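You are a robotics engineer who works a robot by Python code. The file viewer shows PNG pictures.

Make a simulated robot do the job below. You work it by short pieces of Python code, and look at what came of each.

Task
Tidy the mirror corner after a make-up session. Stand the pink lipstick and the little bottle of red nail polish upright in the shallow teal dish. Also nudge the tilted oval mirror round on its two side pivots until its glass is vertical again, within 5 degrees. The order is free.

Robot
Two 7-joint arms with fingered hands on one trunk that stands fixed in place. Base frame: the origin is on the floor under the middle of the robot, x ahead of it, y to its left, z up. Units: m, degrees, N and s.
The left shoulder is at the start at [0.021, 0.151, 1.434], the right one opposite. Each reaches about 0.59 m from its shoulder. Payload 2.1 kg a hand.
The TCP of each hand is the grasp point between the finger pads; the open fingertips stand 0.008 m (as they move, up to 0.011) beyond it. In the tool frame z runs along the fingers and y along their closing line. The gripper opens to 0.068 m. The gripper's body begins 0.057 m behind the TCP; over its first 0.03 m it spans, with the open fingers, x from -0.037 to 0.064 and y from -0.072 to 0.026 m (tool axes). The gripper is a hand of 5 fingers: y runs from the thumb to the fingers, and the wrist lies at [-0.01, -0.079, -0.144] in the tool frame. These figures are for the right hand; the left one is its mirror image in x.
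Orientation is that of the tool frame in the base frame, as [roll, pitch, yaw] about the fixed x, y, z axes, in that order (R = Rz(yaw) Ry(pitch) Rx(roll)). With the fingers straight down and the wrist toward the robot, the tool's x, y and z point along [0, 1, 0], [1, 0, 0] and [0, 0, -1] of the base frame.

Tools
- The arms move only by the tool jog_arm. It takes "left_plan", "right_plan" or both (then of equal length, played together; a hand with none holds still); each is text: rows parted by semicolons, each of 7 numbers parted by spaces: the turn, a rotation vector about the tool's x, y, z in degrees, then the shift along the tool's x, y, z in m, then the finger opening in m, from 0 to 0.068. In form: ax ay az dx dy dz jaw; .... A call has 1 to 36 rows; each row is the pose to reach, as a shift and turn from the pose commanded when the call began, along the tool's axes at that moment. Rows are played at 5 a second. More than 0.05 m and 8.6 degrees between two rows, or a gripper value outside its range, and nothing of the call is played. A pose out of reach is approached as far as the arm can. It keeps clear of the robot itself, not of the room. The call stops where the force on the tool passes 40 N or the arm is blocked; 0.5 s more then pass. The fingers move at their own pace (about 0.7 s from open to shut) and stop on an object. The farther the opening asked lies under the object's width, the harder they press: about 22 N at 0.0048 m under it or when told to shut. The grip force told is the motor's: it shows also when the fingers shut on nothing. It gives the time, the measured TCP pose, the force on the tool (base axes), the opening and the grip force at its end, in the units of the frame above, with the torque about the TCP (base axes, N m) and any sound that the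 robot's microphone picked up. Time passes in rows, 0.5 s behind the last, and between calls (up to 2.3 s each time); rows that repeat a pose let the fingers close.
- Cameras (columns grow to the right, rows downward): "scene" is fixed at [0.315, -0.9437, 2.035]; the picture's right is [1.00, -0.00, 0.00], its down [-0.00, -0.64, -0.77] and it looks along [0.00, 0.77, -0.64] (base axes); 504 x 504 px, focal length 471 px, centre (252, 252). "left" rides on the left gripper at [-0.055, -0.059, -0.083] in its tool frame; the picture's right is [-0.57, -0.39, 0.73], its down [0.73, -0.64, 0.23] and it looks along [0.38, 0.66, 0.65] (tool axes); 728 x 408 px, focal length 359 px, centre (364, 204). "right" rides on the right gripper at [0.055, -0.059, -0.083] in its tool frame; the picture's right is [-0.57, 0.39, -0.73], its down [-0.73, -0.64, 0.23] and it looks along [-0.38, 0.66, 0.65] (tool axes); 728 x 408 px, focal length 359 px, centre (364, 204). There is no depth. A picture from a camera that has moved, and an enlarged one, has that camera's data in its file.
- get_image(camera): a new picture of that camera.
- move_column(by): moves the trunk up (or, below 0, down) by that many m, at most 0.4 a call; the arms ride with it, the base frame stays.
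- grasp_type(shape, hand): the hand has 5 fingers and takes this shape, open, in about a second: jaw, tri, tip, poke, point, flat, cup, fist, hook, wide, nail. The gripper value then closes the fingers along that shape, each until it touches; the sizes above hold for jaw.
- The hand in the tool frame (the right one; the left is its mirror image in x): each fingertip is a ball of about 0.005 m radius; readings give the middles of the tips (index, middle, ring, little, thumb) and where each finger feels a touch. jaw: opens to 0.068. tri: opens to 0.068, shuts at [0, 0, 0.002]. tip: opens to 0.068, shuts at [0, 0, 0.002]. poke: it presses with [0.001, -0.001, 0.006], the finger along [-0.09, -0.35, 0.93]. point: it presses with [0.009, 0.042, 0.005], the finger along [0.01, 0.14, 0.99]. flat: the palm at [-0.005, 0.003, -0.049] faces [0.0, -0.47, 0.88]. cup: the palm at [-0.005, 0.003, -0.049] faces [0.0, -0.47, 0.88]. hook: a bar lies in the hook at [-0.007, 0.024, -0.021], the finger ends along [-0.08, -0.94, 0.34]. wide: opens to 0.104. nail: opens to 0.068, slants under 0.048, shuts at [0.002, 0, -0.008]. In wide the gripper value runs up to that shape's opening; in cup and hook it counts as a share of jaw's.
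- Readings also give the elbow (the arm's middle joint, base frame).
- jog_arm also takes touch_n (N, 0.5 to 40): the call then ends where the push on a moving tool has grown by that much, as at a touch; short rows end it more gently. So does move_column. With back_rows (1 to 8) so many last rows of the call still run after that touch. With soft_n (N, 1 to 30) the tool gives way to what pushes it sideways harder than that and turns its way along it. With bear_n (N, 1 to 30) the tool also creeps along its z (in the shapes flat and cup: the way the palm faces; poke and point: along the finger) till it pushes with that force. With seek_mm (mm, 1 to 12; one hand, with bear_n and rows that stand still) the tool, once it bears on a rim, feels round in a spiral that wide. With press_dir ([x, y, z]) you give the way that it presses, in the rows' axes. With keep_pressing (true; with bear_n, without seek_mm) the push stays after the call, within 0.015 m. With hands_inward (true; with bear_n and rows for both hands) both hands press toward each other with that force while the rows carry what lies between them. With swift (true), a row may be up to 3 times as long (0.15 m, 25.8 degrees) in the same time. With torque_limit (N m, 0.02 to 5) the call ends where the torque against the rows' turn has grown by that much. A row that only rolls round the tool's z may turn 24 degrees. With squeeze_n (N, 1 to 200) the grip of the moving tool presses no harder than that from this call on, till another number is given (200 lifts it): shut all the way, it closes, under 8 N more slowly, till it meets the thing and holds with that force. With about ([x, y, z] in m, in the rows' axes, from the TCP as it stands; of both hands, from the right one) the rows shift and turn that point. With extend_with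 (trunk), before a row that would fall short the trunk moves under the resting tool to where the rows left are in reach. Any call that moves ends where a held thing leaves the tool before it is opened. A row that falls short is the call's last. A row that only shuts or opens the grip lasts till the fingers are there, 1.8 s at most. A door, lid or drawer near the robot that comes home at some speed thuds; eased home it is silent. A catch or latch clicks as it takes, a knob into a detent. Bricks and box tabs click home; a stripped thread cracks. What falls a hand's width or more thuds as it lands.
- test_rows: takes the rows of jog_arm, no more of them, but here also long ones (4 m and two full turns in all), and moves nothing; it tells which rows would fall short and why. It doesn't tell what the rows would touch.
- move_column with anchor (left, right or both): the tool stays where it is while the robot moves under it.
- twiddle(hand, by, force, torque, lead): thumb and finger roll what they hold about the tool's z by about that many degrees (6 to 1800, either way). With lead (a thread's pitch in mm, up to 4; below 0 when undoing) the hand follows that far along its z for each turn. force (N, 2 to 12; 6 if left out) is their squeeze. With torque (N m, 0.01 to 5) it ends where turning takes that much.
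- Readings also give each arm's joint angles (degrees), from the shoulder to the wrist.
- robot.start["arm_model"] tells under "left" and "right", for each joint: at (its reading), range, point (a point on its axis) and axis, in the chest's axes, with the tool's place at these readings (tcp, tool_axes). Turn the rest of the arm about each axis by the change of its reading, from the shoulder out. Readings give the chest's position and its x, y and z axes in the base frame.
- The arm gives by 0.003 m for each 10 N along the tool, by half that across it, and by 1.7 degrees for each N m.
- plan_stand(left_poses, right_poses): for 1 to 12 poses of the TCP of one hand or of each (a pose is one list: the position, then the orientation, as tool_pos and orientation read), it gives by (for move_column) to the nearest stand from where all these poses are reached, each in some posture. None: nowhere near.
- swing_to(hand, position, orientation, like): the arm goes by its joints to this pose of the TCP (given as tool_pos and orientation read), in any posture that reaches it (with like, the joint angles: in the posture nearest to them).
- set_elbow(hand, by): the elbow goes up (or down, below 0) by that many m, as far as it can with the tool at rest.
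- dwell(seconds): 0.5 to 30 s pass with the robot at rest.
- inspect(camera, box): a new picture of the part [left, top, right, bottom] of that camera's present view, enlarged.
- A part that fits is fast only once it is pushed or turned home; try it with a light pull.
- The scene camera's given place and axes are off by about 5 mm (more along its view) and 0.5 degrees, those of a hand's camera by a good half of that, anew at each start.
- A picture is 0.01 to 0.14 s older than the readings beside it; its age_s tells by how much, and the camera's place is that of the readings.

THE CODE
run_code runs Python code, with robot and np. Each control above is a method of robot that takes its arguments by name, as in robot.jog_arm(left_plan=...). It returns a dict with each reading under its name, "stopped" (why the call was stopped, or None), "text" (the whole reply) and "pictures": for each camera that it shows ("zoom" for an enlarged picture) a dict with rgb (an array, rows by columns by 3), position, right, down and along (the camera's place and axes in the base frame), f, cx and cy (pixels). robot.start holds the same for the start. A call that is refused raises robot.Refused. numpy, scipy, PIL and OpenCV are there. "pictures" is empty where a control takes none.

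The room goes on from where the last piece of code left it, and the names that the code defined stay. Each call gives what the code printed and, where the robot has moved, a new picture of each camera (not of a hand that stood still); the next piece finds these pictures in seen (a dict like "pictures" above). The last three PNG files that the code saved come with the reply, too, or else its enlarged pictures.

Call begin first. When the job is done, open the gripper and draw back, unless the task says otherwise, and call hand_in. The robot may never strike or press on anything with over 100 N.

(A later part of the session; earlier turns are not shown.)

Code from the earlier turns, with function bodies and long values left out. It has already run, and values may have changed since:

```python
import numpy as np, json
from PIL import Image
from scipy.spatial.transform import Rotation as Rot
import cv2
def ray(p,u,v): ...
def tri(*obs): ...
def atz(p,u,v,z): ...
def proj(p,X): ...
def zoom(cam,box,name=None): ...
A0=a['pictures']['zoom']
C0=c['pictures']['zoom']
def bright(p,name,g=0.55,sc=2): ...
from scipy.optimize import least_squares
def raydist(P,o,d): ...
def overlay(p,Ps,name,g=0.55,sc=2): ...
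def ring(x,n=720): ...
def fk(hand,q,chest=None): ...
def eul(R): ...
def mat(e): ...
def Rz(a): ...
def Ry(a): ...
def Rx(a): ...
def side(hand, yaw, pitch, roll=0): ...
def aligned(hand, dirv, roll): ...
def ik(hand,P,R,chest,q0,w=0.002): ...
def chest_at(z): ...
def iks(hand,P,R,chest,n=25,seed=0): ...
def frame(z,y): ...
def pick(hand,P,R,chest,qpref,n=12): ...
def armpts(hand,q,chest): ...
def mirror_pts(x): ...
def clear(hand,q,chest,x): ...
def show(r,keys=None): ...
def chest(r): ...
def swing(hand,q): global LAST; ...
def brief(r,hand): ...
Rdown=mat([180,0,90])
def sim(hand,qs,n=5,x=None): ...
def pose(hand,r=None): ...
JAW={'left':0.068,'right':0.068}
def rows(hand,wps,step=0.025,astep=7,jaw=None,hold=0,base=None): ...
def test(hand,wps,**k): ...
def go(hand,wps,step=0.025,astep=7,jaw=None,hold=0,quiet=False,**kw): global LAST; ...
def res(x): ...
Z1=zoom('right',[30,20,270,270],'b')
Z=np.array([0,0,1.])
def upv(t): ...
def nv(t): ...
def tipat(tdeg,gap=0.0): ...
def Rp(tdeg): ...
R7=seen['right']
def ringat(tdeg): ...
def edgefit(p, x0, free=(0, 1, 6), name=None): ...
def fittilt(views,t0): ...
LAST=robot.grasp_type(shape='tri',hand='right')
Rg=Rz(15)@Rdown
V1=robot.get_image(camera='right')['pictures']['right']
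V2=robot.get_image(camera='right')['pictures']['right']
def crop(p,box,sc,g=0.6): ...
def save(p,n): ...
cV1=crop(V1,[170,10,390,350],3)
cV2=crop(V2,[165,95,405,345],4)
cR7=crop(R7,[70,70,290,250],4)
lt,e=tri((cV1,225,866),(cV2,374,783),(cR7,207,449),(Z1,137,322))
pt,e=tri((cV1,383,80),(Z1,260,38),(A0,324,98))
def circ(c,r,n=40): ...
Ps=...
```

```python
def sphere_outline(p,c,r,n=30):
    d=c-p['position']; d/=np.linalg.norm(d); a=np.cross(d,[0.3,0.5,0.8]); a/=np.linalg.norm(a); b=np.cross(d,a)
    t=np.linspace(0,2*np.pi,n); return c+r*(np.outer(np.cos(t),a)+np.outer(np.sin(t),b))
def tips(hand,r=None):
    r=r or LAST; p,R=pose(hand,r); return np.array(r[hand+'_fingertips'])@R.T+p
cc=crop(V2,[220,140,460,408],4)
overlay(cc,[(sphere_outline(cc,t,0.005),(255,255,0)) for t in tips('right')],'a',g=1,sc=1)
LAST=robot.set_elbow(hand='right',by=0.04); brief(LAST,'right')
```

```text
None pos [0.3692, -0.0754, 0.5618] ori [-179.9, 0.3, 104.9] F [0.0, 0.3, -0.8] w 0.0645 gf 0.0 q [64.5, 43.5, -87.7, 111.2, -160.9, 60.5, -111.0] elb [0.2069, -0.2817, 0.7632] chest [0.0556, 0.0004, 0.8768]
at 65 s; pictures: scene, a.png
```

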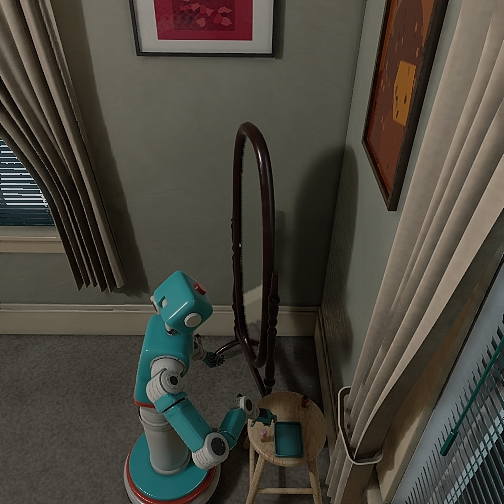

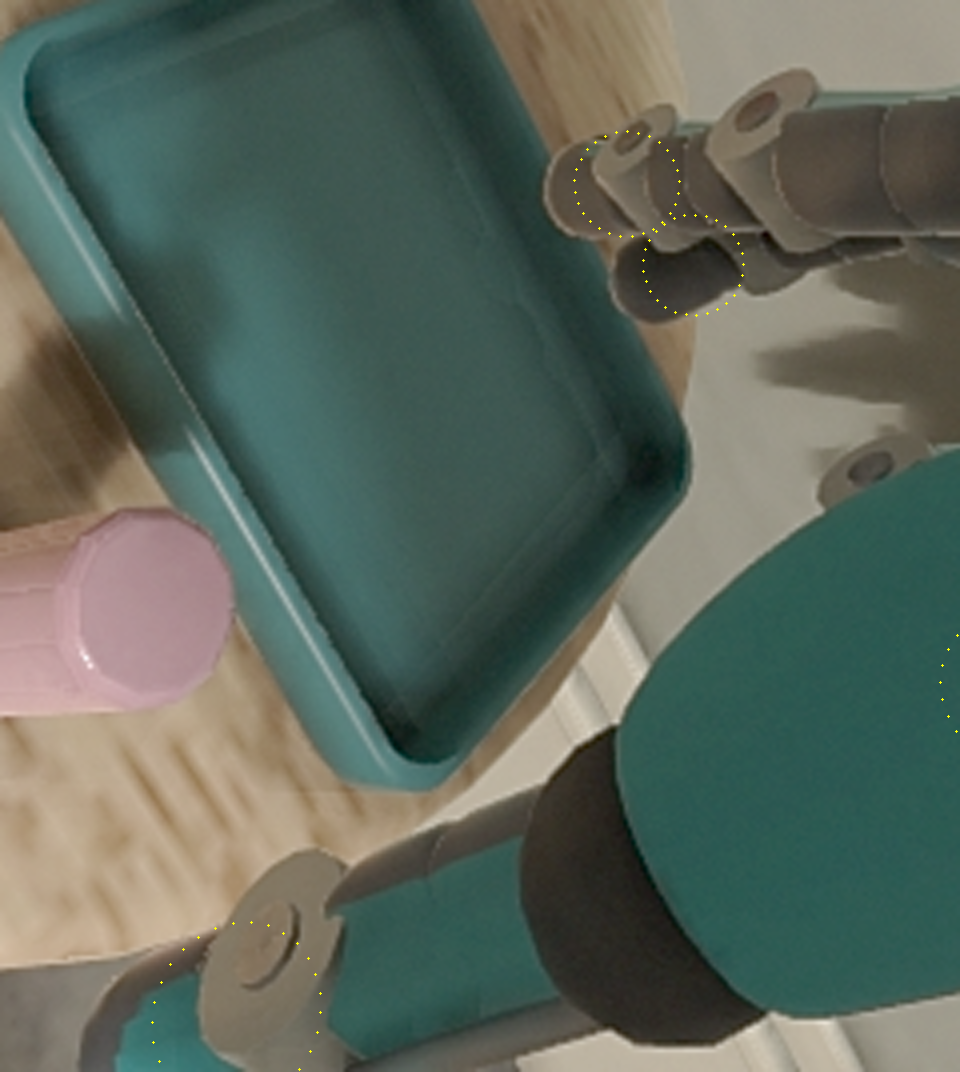

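```python
qc=np.array(LAST['right_joint angles'])
for yw in (-15,0,15,30,45):
    for P in ([0.368,-0.079,0.49],[0.455,-0.11,0.53],[0.455,-0.11,0.495]):
        q=pick('right',P,Rz(yw)@Rdown,chest(LAST),qc,1)
        print(yw,P,q[0].round(0) if q else None)
```

```text
-15 [0.368, -0.079, 0.49] [  81.   20. -127.   89. -159.   64.  -54.]
-15 [0.455, -0.11, 0.53] [  78.   25. -104.   72. -150.   55.  -87.]
-15 [0.455, -0.11, 0.495] [  75.   19. -109.   60. -151.   46.  -83.]
0 [0.368, -0.079, 0.49] [  92.   14. -146.   91. -164.   50.  -45.]
0 [0.455, -0.11, 0.53] [  74.   30.  -97.   74. -151.   45. -105.]
0 [0.455, -0.11, 0.495] [  72.   24. -102.   62. -153.   37. -101.]
15 [0.368, -0.079, 0.49] None
15 [0.455, -0.11, 0.53] [  69.   32.  -86.   72. -143.   37. -133.]
15 [0.455, -0.11, 0.495] [  65.   27.  -88.   59. -143.   29. -134.]
30 [0.368, -0.079, 0.49] [  48.   37.  -76.   89. -158.   37. -141.]
30 [0.455, -0.11, 0.53] [  79.   32. -104.   67. -117.   22. -156.]
30 [0.455, -0.11, 0.495] [  81.   23. -124.   53. -100.    8. -159.]
45 [0.368, -0.079, 0.49] [  64.   38.  -97.   84. -141.   23. -152.]
45 [0.455, -0.11, 0.53] None
45 [0.455, -0.11, 0.495] [  85.   15. -145.   42. -156.  -18.  -96.]
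at 65 s; pictures: none, as the robot has not moved
```

```python
R30=Rz(32)@Rdown; R15=Rz(15)@Rdown
lip=np.array([0.3682,-0.0787,0])
test('right',[(lip+[0,0,0.535],R30),(lip+[0,0,0.49],R30),(lip+[0,0,0.53],R30),([0.455,-0.11,0.53],R15),([0.455,-0.11,0.49],R15)],step=0.01)
go('right',[(lip+[0,0,0.535],R30)],step=0.008,astep=4,jaw=0.046,hold=2)
print(LAST['right_fingertips'])
V3=robot.get_image(camera='right')['pictures']['right']
cV3=crop(V3,[180,150,440,400],4)
overlay(cV3,[(circ(lt,0.0097),(255,255,0))]+[(sphere_outline(cV3,t,0.005),(0,255,0)) for t in tips('right')],'a',g=1,sc=1)
```

```text
26 rows: every row is in reach
right fingertips at the last pose, as now bent (base frame): [[0.49, -0.093, 0.487], [0.494, -0.104, 0.486], [0.454, -0.125, 0.525], [0.455, -0.133, 0.529], [0.417, -0.118, 0.488]]
None pos [0.3676, -0.0769, 0.5334] ori [179.9, 0.0, 121.9] F [0.0, 0.0, -0.4] w 0.0466 gf 0.0 q [66.2, 44.5, -93.5, 102.5, -155.5, 40.6, -127.4] elb [0.2087, -0.2867, 0.7677] chest [0.0556, 0.0003, 0.8768]
["right joints allow a turn about the tool's z of: [10.0, -20.0]"]
[[0.007, 0.0283, 0.0031], [-0.0057, 0.0274, 0.0023], [-0.0157, -0.004, -0.0357], [-0.0237, -0.0055, -0.0416], [-0.0001, -0.0274, 0.0022]]
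at 67 s; pictures: scene, right, a.png
```

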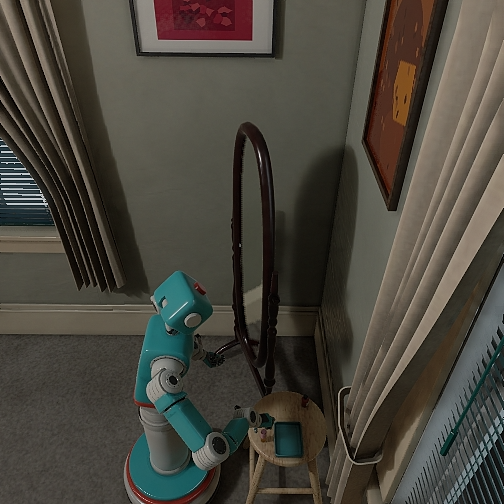

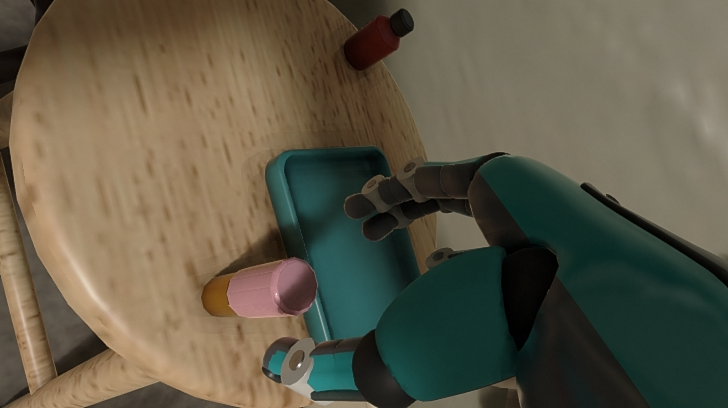

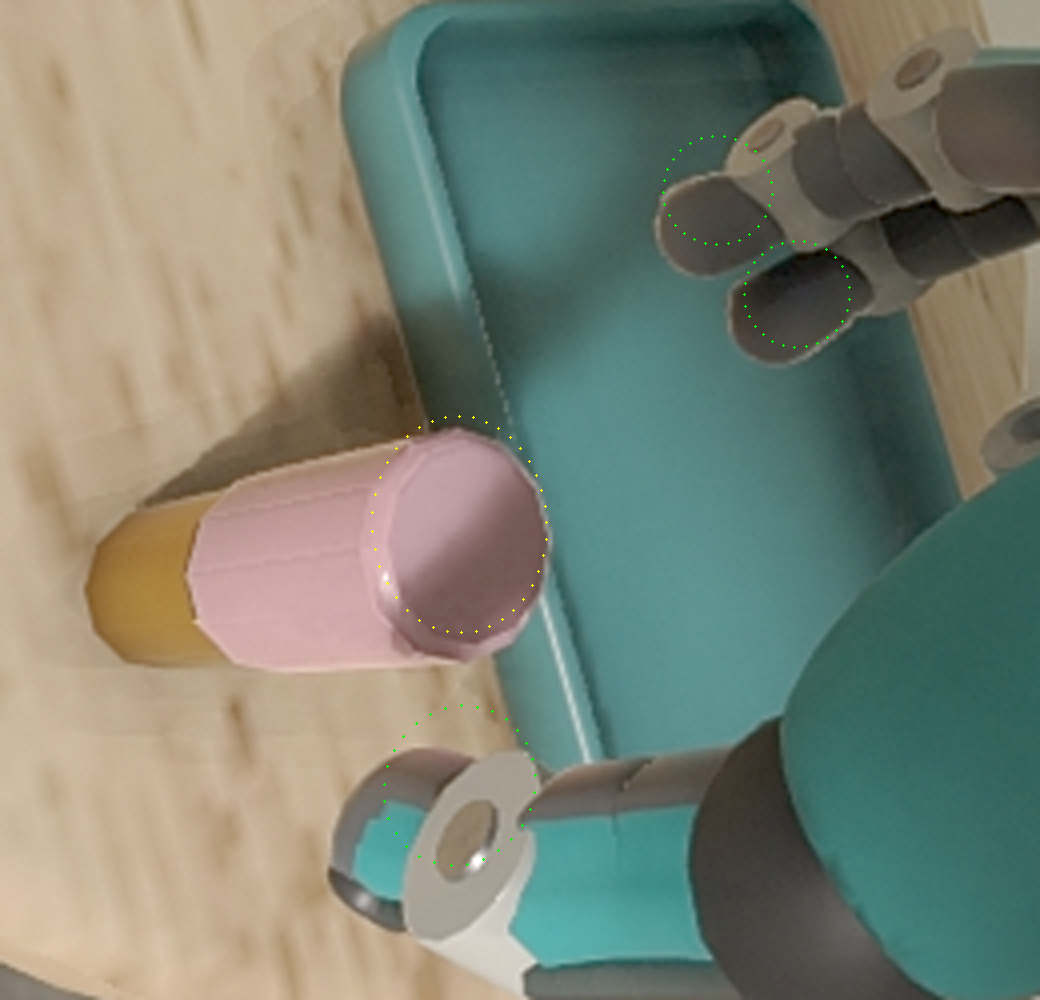

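```python
lt3=atz(cV3,465,541,0.5068); print(lt3, tri((cV1,225,866),(cV2,374,783),(cR7,207,449),(cV3,465,541)))
lip=np.array([0.3678,-0.0795,0])
go('right',[(lip+[0,0,0.502],R30)],step=0.004,hold=1,touch_n=2)
V4=robot.get_image(camera='right')['pictures']['right']
cV4=crop(V4,[200,150,460,400],4)
overlay(cV4,[(circ(lt,0.0097),(255,255,0))]+[(sphere_outline(cV4,t,0.005),(0,255,0)) for t in tips('right')],'a',g=1,sc=1)
S4=zoom('scene',[230,390,314,474]); bright(S4,'b')
```

```text
[ 0.3678 -0.0804  0.5068] (array([ 0.369 , -0.0792,  0.5058]), [0.0002, 0.0009, 0.0005, 0.0013])
None pos [0.3669, -0.0812, 0.5027] ori [-179.9, 0.1, 122.4] F [-0.7, -0.2, -1.2] w 0.0469 gf 0.1 q [62.3, 41.4, -93.8, 94.1, -158.6, 34.7, -127.4] elb [0.206, -0.2789, 0.7513] chest [0.0556, 0.0004, 0.8768]
["right joints allow a turn about the tool's z of: [10.0, -30.0]"]
at 69 s; pictures: scene, right, a.png, b.png
```

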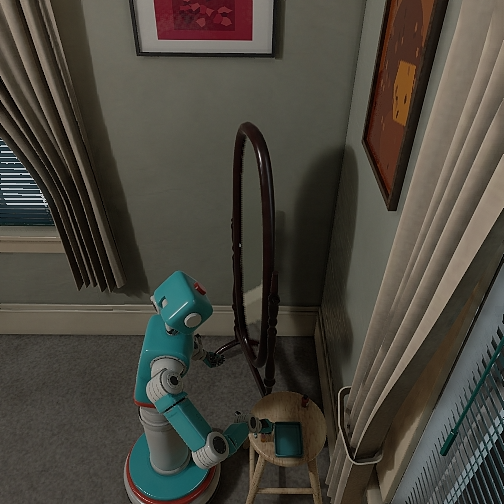

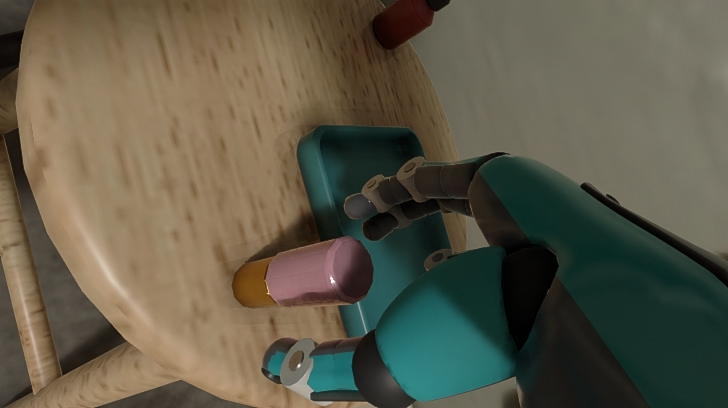

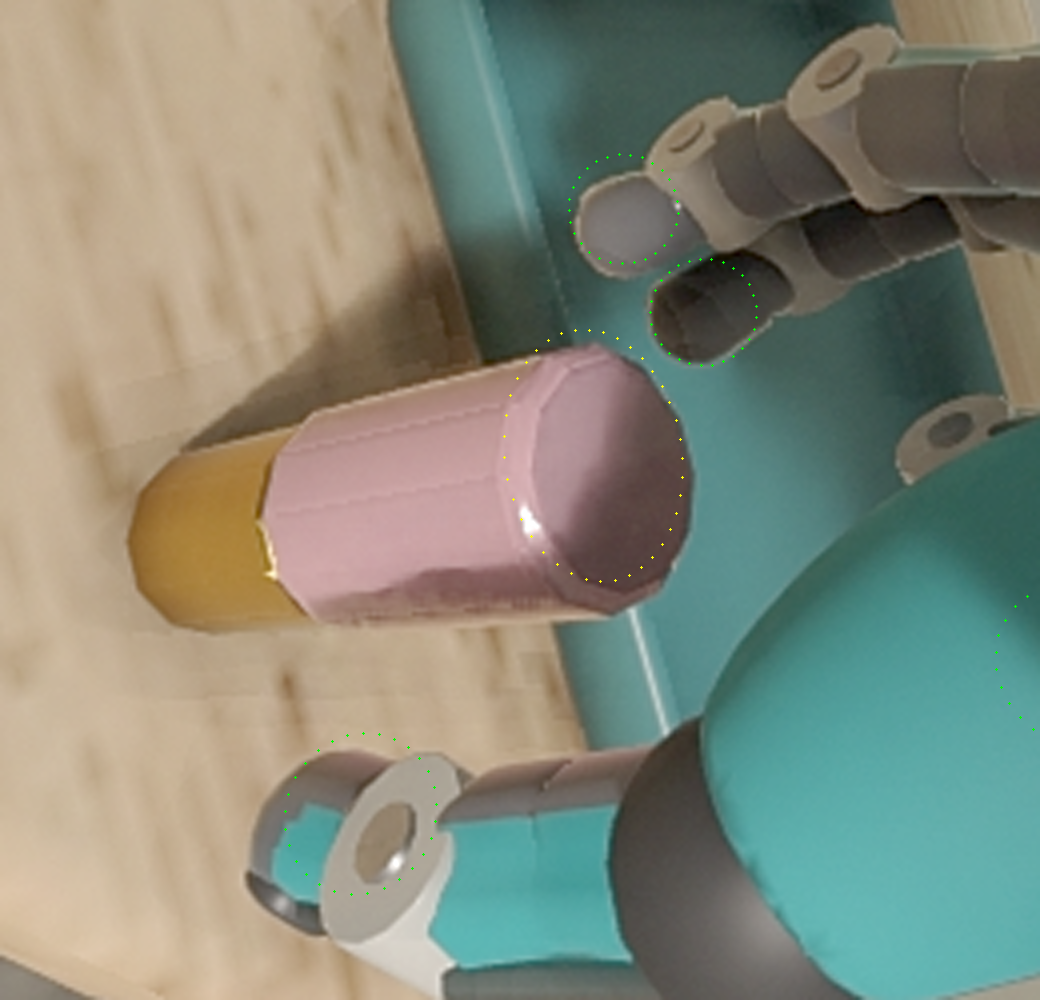

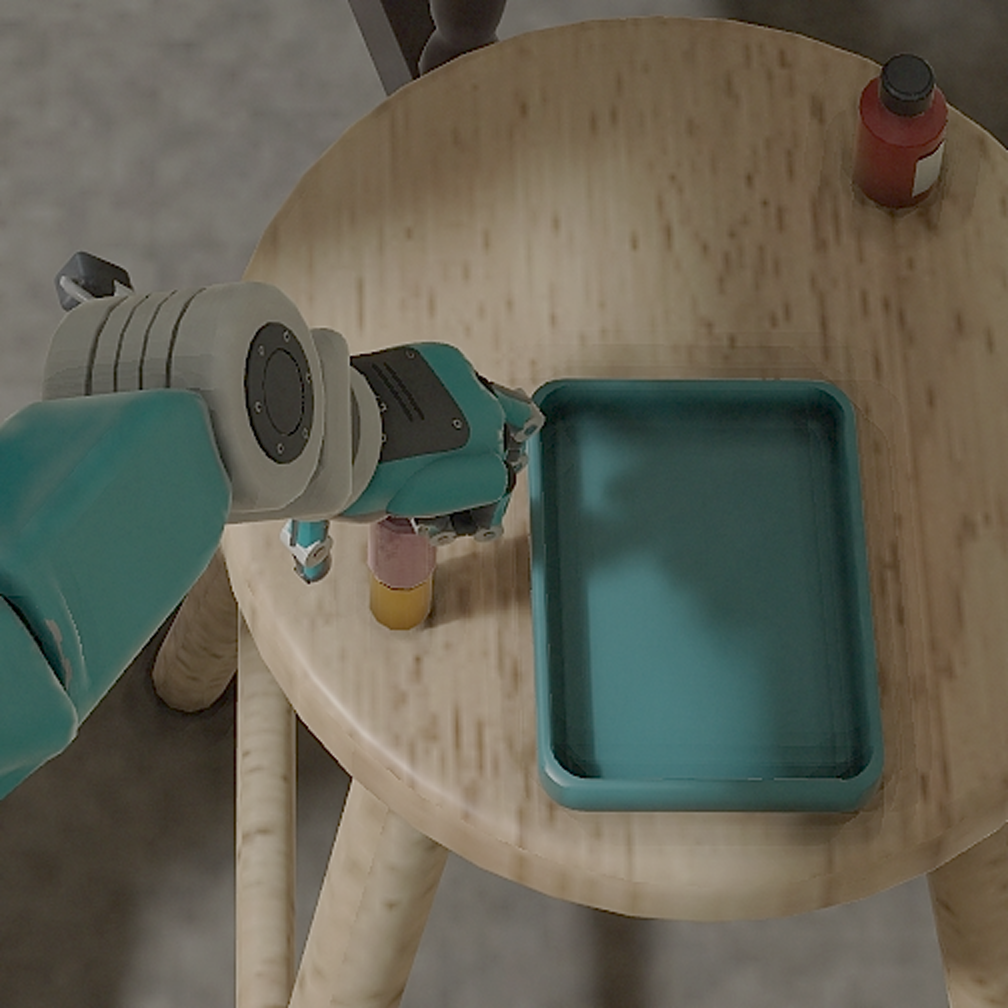

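```python
p,R=pose('right')
for z in (0.506,0.508,0.510): print(z,atz(cV4,610,478,z),R.T@(atz(cV4,610,478,z)-p))
print(tri((cV1,225,866),(cV2,374,783),(cR7,207,449),(cV3,465,541),(cV4,610,478)))
def nudge(hand,d,jaw=None,n=1,hold=0,**kw):
    # shift relative to the commanded pose, d in base axes
    global LAST
    p,R=pose(hand); dt=R.T@np.array(d,float); jaw=JAW[hand] if jaw is None else jaw; JAW[hand]=jaw
    rs=['0 0 0 %.5f %.5f %.5f %.5f'%(*(dt*(i+1)/n),jaw) for i in range(n)]; rs+=[rs[-1]]*hold
    LAST=robot.jog_arm(**{hand+'_plan':'; '.join(rs)},**kw); brief(LAST,hand)
    extra=[l for l in LAST['text'].split('\n') if ('touch' in l or 'sound' in l or 'feel' in l or not (l.startswith('left') or l.startswith('right') or l.startswith('chest') or l.startswith('trunk') or l.startswith('t:')))]
    if extra: print(extra)
tgt=atz(cV4,610,478,0.5075)
nudge('right',[tgt[0]-p[0],tgt[1]-p[1],0.492-p[2]],n=4,jaw=0.034,hold=1)
print(LAST['right_fingertips'])
V5=robot.get_image(camera='right')['pictures']['right']; save(crop(V5,[200,150,460,400],4),'a')
```

```text
0.506 [ 0.3695 -0.081   0.506 ] [-0.0013  0.0023 -0.0033]
0.508 [ 0.3675 -0.0807  0.508 ] [ 0.0001  0.0008 -0.0053]
0.51 [ 0.3655 -0.0803  0.51  ] [ 0.0015 -0.0007 -0.0073]
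(array([ 0.3687, -0.0795,  0.5064]), [0.0005, 0.0013, 0.0007, 0.001, 0.0014])
None pos [0.3681, -0.0793, 0.4931] ori [-180.0, 0.1, 122.4] F [-0.3, 0.0, -0.5] w 0.0329 gf 0.1 q [60.7, 39.8, -93.6, 91.0, -160.1, 33.0, -127.0] elb [0.2063, -0.2715, 0.7461] chest [0.0555, 0.0004, 0.8768]
[[0.0058, 0.0212, 0.003], [-0.0061, 0.0224, 0.0033], [-0.016, -0.0055, -0.0357], [-0.0237, -0.0055, -0.0416], [0.0004, -0.022, 0.0022]]
at 70 s; pictures: scene, right, a.png
```

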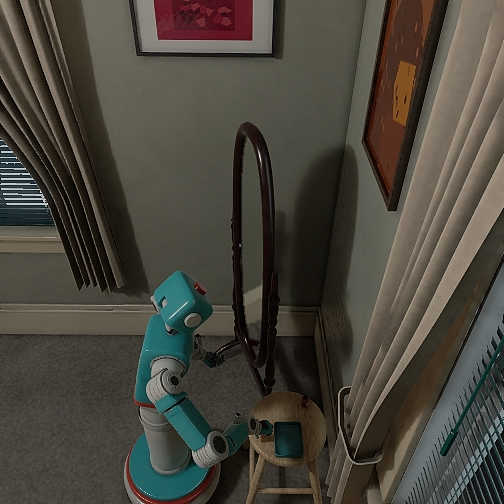

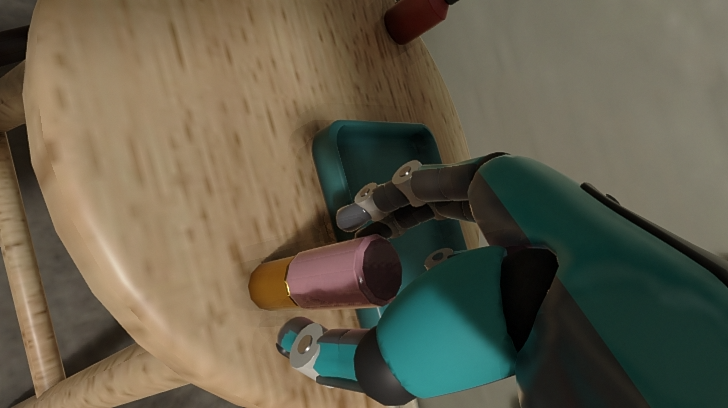

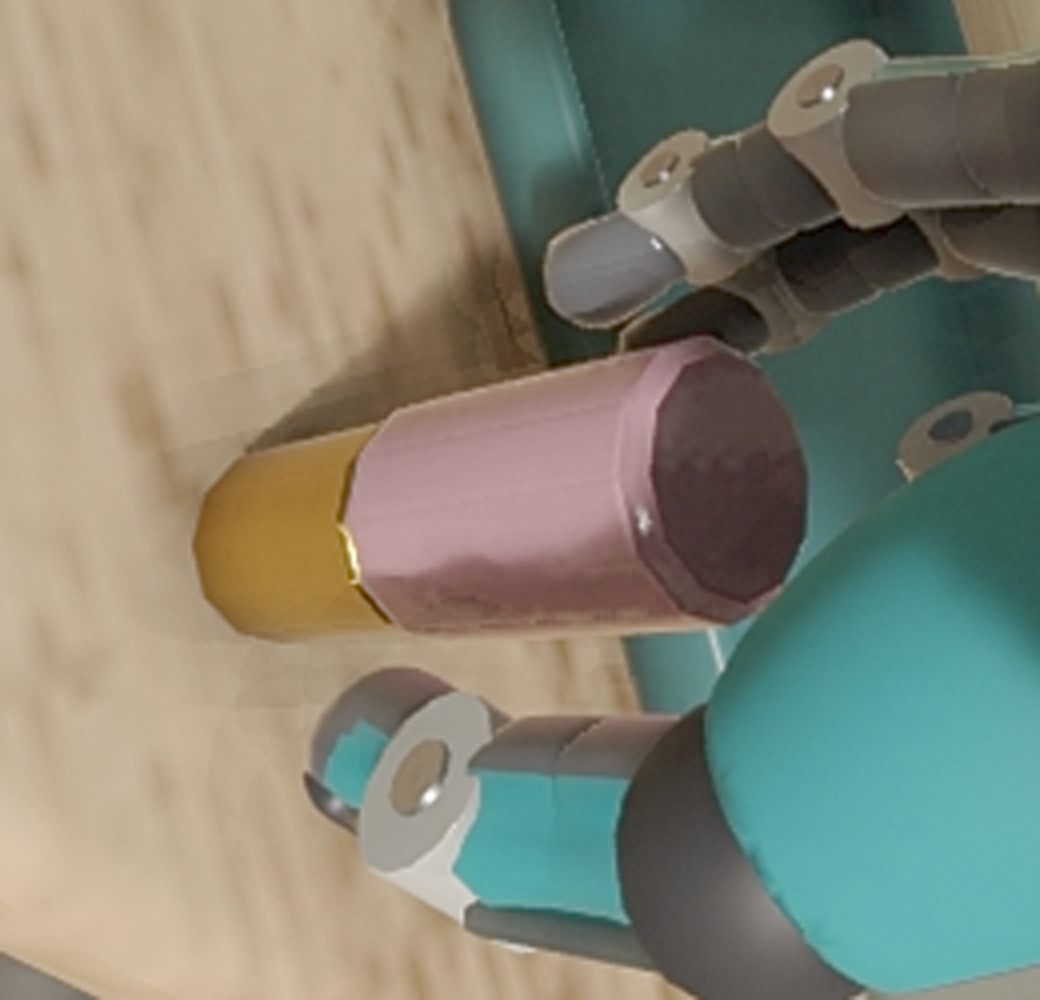

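```python
nudge('right',[0,0,0],jaw=0.0,hold=3,squeeze_n=5)
print(LAST['text'])
V6=robot.get_image(camera='right')['pictures']['right']; save(crop(V6,[200,150,460,400],4),'a')
```

```text
None pos [0.3681, -0.0794, 0.4933] ori [-180.0, 0.1, 122.4] F [0.2, 0.1, -0.1] w 0.0135 gf 3.2 q [60.7, 39.8, -93.6, 91.0, -160.1, 33.1, -127.0] elb [0.2063, -0.2715, 0.7461] chest [0.0555, 0.0004, 0.8768]
['right_touch: [[0.0042, 0.0057, 0.0029], [-0.0041, 0.0078, 0.0029], -, -, [-0.0009, -0.0104, 0.0023]]']
t: 71.8
left_tool_pos: [0.2123, 0.22, 0.5386]
left_orientation: [-99.8, 0.2, -72.9]
left_ft_force: [0.0, -0.1, -1.5]
left_mean force: [-0.03, 0.18, 0.0]
left_wrist_torque: [-0.01, 0.02, -0.03]
left_width: 0.0001
left_grip_force: 9.7
left_shape: jaw
left_fingertips: [[-0.0028, -0.0009, 0.0021], [0.0085, 0.0018, 0.0033], [0.0178, 0.0012, 0.0001], [0.0276, 0.0018, -0.008], [0.0017, 0.002, -0.0005]]
left_joint angles: [-28.9, 51.1, -32.7, 127.2, -41.1, -60.2, -84.9]
left_elbow: [-0.0112, 0.3106, 0.7488]
right_tool_pos: [0.3681, -0.0794, 0.4933]
right_orientation: [-180.0, 0.1, 122.4]
right_ft_force: [0.2, 0.1, -0.1]
right_mean force: [-0.02, 0.02, 0.42]
right_wrist_torque: [0.01, 0.0, 0.0]
right_width: 0.0135
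right_grip_force: 3.2
right_shape: tri
right_fingertips: [[0.0053, 0.009, 0.0035], [-0.0072, 0.0108, 0.003], [-0.0161, -0.0051, -0.0391], [-0.024, -0.0047, -0.0431], [0.0002, -0.0137, 0.0016]]
right_touch: [[0.0042, 0.0057, 0.0029], [-0.0041, 0.0078, 0.0029], -, -, [-0.0009, -0.0104, 0.0023]]
right_joint angles: [60.7, 39.8, -93.6, 91.0, -160.1, 33.1, -127.0]
right_elbow: [0.2063, -0.2715, 0.7461]
right joints allow a turn about the tool's z of: [0.0, -30.0]
trunk travel left (down, up): [-0.115, 0.788]
chest position: [0.0555, 0.0004, 0.8768]
chest axes: [[0.9719, -0.0001, -0.2352], [0.0, 1.0, -0.0004], [0.2352, 0.0004, 0.9719]]
at 72 s; pictures: scene, right, a.png
```

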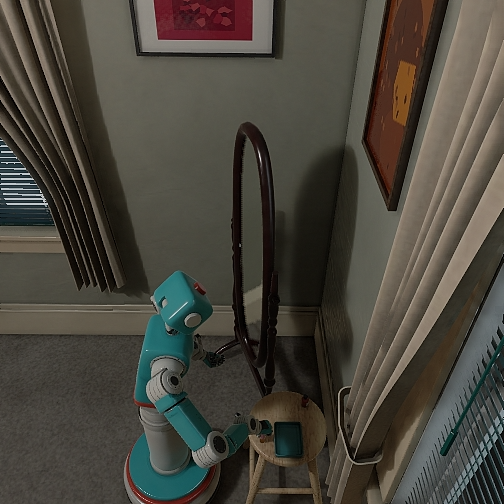

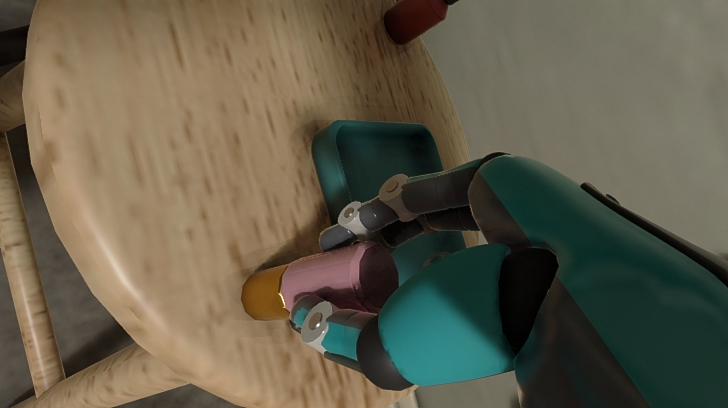

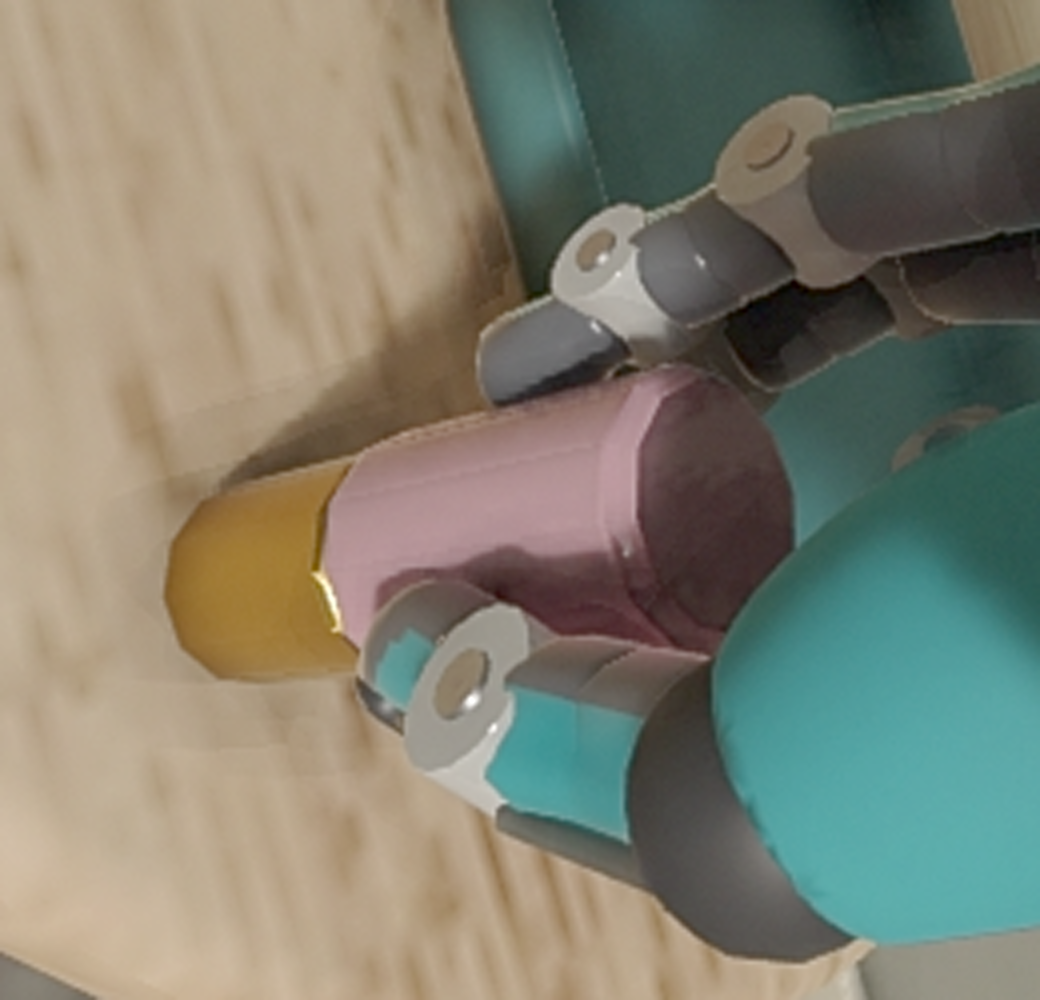

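```python
zgrasp=LAST['right_tool_pos'][2]
nudge('right',[0,0,0.032],n=8)
V7=robot.get_image(camera='right')['pictures']['right']; save(crop(V7,[200,150,460,400],4),'a')
```

```text
None pos [0.368, -0.0799, 0.5257] ori [-180.0, 0.1, 122.4] F [0.5, 0.7, -0.2] w 0.0127 gf 3.2 q [65.0, 43.9, -93.6, 100.4, -156.2, 38.7, -127.9] elb [0.2089, -0.2835, 0.7621] chest [0.0556, 0.0003, 0.8768]
['right_touch: [[0.004, 0.0054, 0.0031], [-0.0051, 0.0064, 0.0022], -, -, [-0.0006, -0.012, 0.0021]]']
at 74 s; pictures: scene, right, a.png
```

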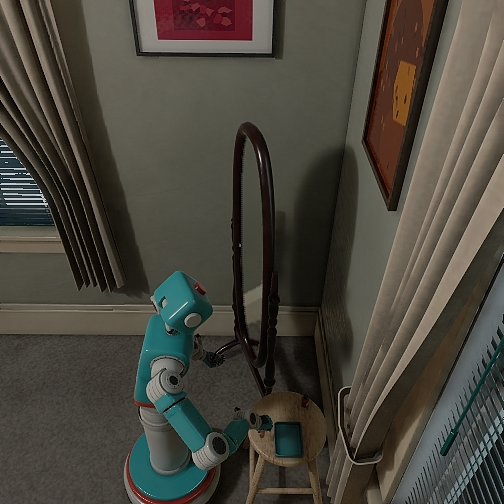

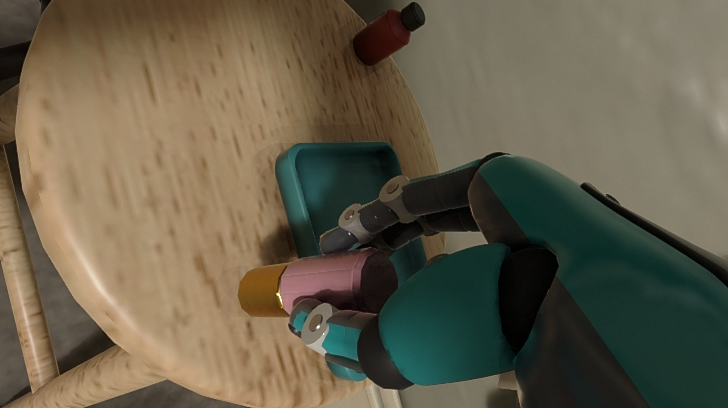

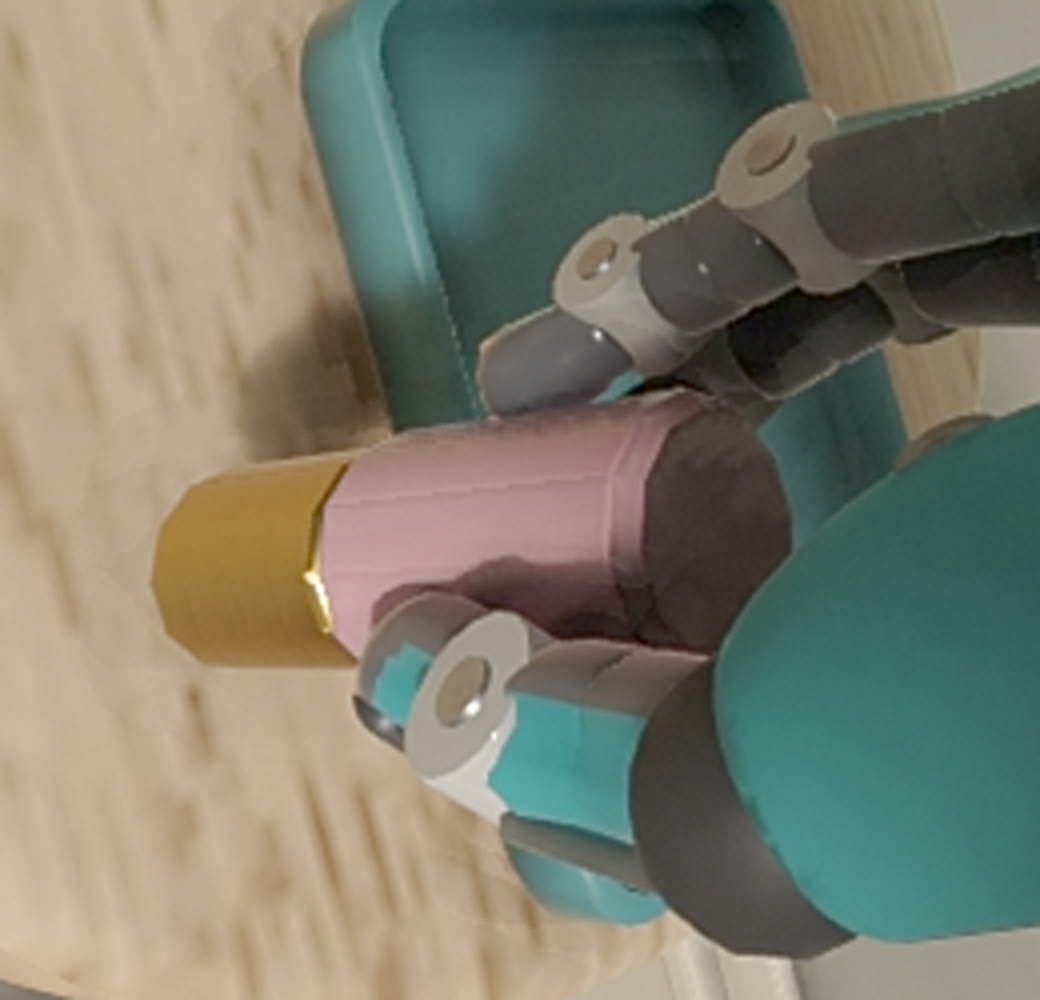

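```python
def cyl_circ(c,d,s,r,n=48):
    a=np.cross(d,[1,0,0]);a/=np.linalg.norm(a);b=np.cross(d,a);t=np.linspace(0,2*np.pi,n)
    return c+d*s+r*(np.outer(np.cos(t),a)+np.outer(np.sin(t),b))
def pdist(poly,pt):
    q=poly-pt; s=q[1:]-q[:-1]; t=np.clip(-(q[:-1]*s).sum(1)/((s*s).sum(1)+1e-12),0,1)
    return np.linalg.norm(q[:-1]+s*t[:,None],axis=1).min()
box=[200,150,460,400]
c5=crop(V5,box,4);c6=crop(V6,box,4);c7=crop(V7,box,4)
D5=dict(base=[(193,545),(205,495),(245,452),(208,598),(245,635)],mid=[(347,520),(358,465),(395,410),(360,580),(400,628)],top=[(652,460),(665,392),(712,357),(770,385),(806,470),(780,580),(735,600),(685,570)])
D6=dict(base=[(163,590),(175,540),(208,498),(178,645),(215,678)],mid=[(325,550),(333,495),(365,450),(335,620)],top=[(637,500),(650,425),(697,390),(755,420),(793,510),(660,590)])
D7=dict(base=[(152,582),(160,525),(190,485),(170,635),(200,665)],mid=[(318,560),(325,505),(355,460),(335,630)],top=[(641,520),(660,450),(707,410),(760,440),(792,520),(655,600)])
def lipmodel(y,shape):
    c=y[:3]; d=np.array([y[3],y[4],1.]); d/=np.linalg.norm(d); L,Lm,rb,rm,rt=shape
    return dict(base=cyl_circ(c,d,-L,rb),mid=cyl_circ(c,d,-Lm,rm),top=cyl_circ(c,d,0,rt))
def lres(y,shape,p,D):
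    m=lipmodel(y,shape); return np.array([pdist(proj(p,m[k]),np.array(pt)) for k in D for pt in D[k]])
f=least_squares(lambda v:lres(np.r_[v[0],v[1],0.5072,0,0],v[2:],c5,D5),[0.3685,-0.0795,0.057,0.036,0.009,0.01,0.008],x_scale=0.001)
print(f.x,f.fun.round(0)); shape=f.x[2:]; y5=np.r_[f.x[:2],0.5072,0,0]
for c_,D,dz,n in ((c6,D6,0,'a'),(c7,D7,0.032,'b')):
    f=least_squares(lambda y:lres(y,shape,c_,D),y5+[-0.002,-0.002,dz,0,0],x_scale=[.001,.001,.001,.02,.02])
    print(f.x,np.degrees(np.arctan(f.x[3:])),f.fun.round(0))
    overlay(c_,[(v,(255,255,0)) for v in lipmodel(f.x,shape).values()],n,g=1,sc=1)
y7=f.x
```

```text
[ 0.3697 -0.0802  0.0596  0.0331  0.0098  0.0108  0.0089] [1. 0. 1. 1. 1. 1. 2. 1. 1. 1. 2. 1. 1. 0. 1. 0. 1. 1.]
[ 0.3672 -0.0821  0.5074  0.0269  0.0146] [1.5411 0.8346] [1. 2. 1. 1. 1. 2. 2. 2. 1. 2. 1. 0. 1. 1. 0.]
[ 0.3685 -0.0847  0.5399  0.0379 -0.0454] [ 2.1719 -2.5974] [1. 1. 0. 1. 1. 0. 2. 2. 1. 1. 1. 1. 1. 0. 0.]
at 74 s; pictures: a.png, b.png
```

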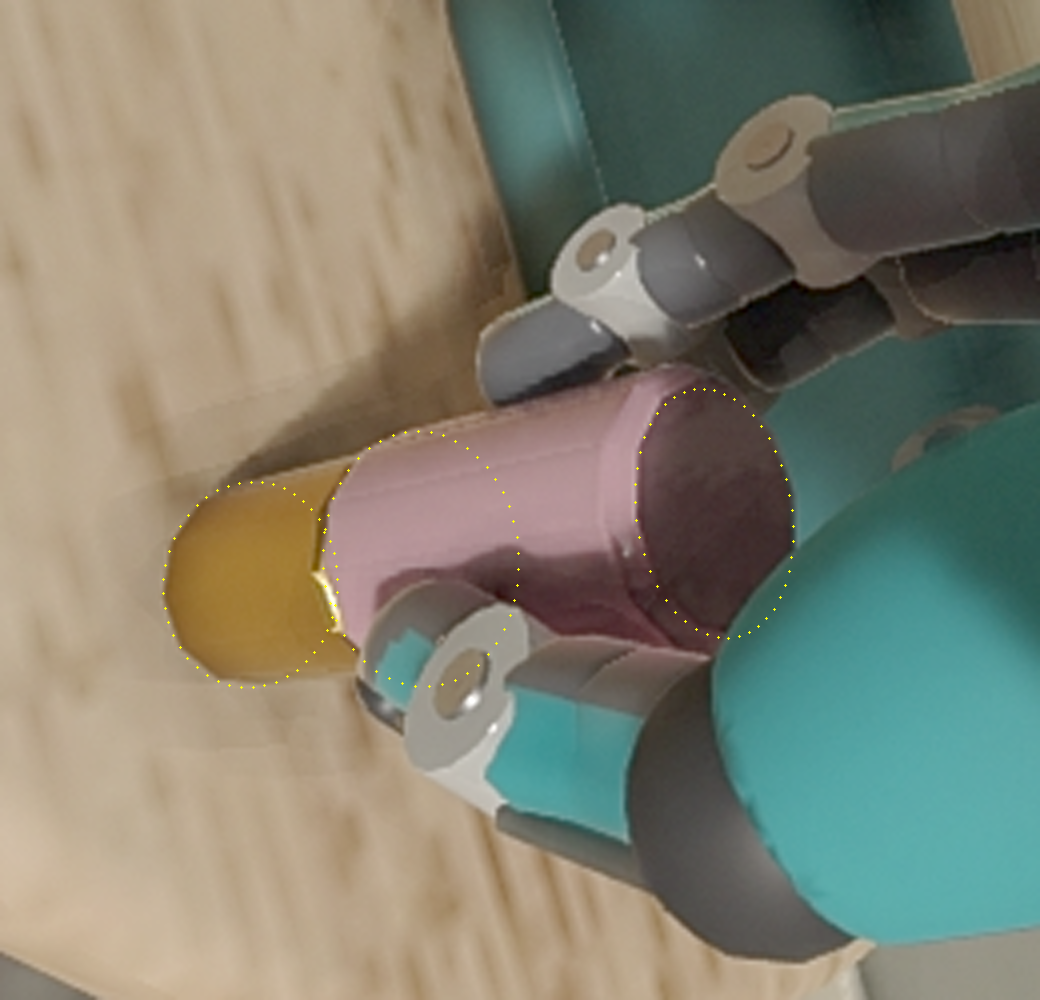

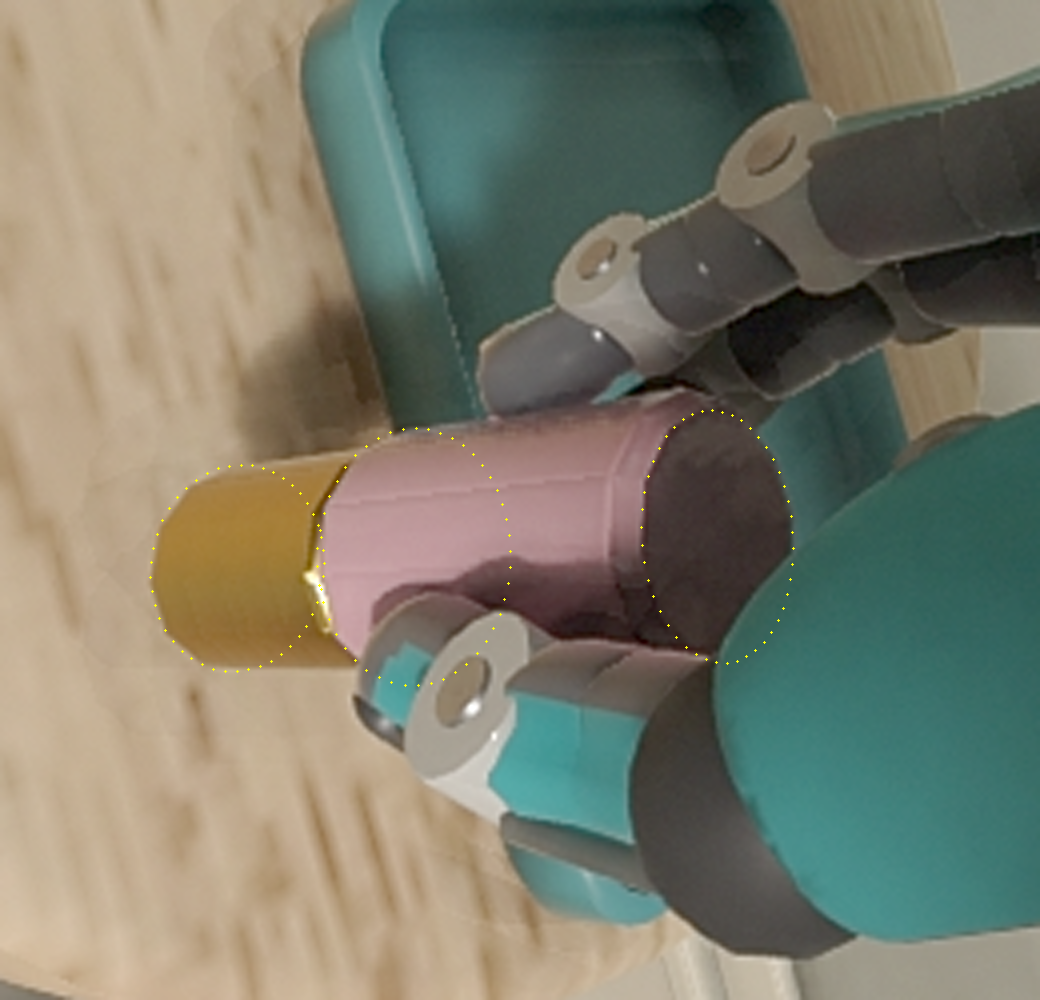

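```python
p,R=pose('right'); d=np.array([y7[3],y7[4],1.]); d/=np.linalg.norm(d)
corr=Rot.from_rotvec(np.cross(d,Z)).as_matrix()
Rput=Rz(-10)@corr@R
test('right',[([0.458,-0.108,0.527],Rput),([0.458,-0.108,0.49],Rput)],step=0.006)
go('right',[([0.458,-0.108,0.527],Rput)],step=0.006,astep=2,hold=1)
V8=robot.get_image(camera='right')['pictures']['right']; c8=crop(V8,box,4); save(c8,'a')
S8=zoom('scene',[245,390,329,474]); bright(S8,'b')
```

```text
23 rows: every row is in reach
right fingertips at the last pose, as now bent (base frame): [[0.465, -0.099, 0.486], [0.471, -0.11, 0.486], [0.46, -0.122, 0.529], [0.462, -0.13, 0.534], [0.445, -0.114, 0.486]]
None pos [0.461, -0.1085, 0.5248] ori [179.4, 3.1, 112.4] F [0.6, 0.1, 0.1] w 0.0122 gf 4.0 q [72.9, 32.2, -94.4, 70.6, -140.3, 31.4, -137.2] elb [0.2428, -0.247, 0.769] chest [0.0559, 0.0004, 0.8768]
['right_touch: [[0.0031, 0.0066, 0.0031], [-0.0039, 0.0083, 0.0031], -, -, [-0.0014, -0.0122, 0.0023]]', "right joints allow a turn about the tool's z of: [90.0, -10.0]"]
at 77 s; pictures: scene, right, a.png, b.png
```

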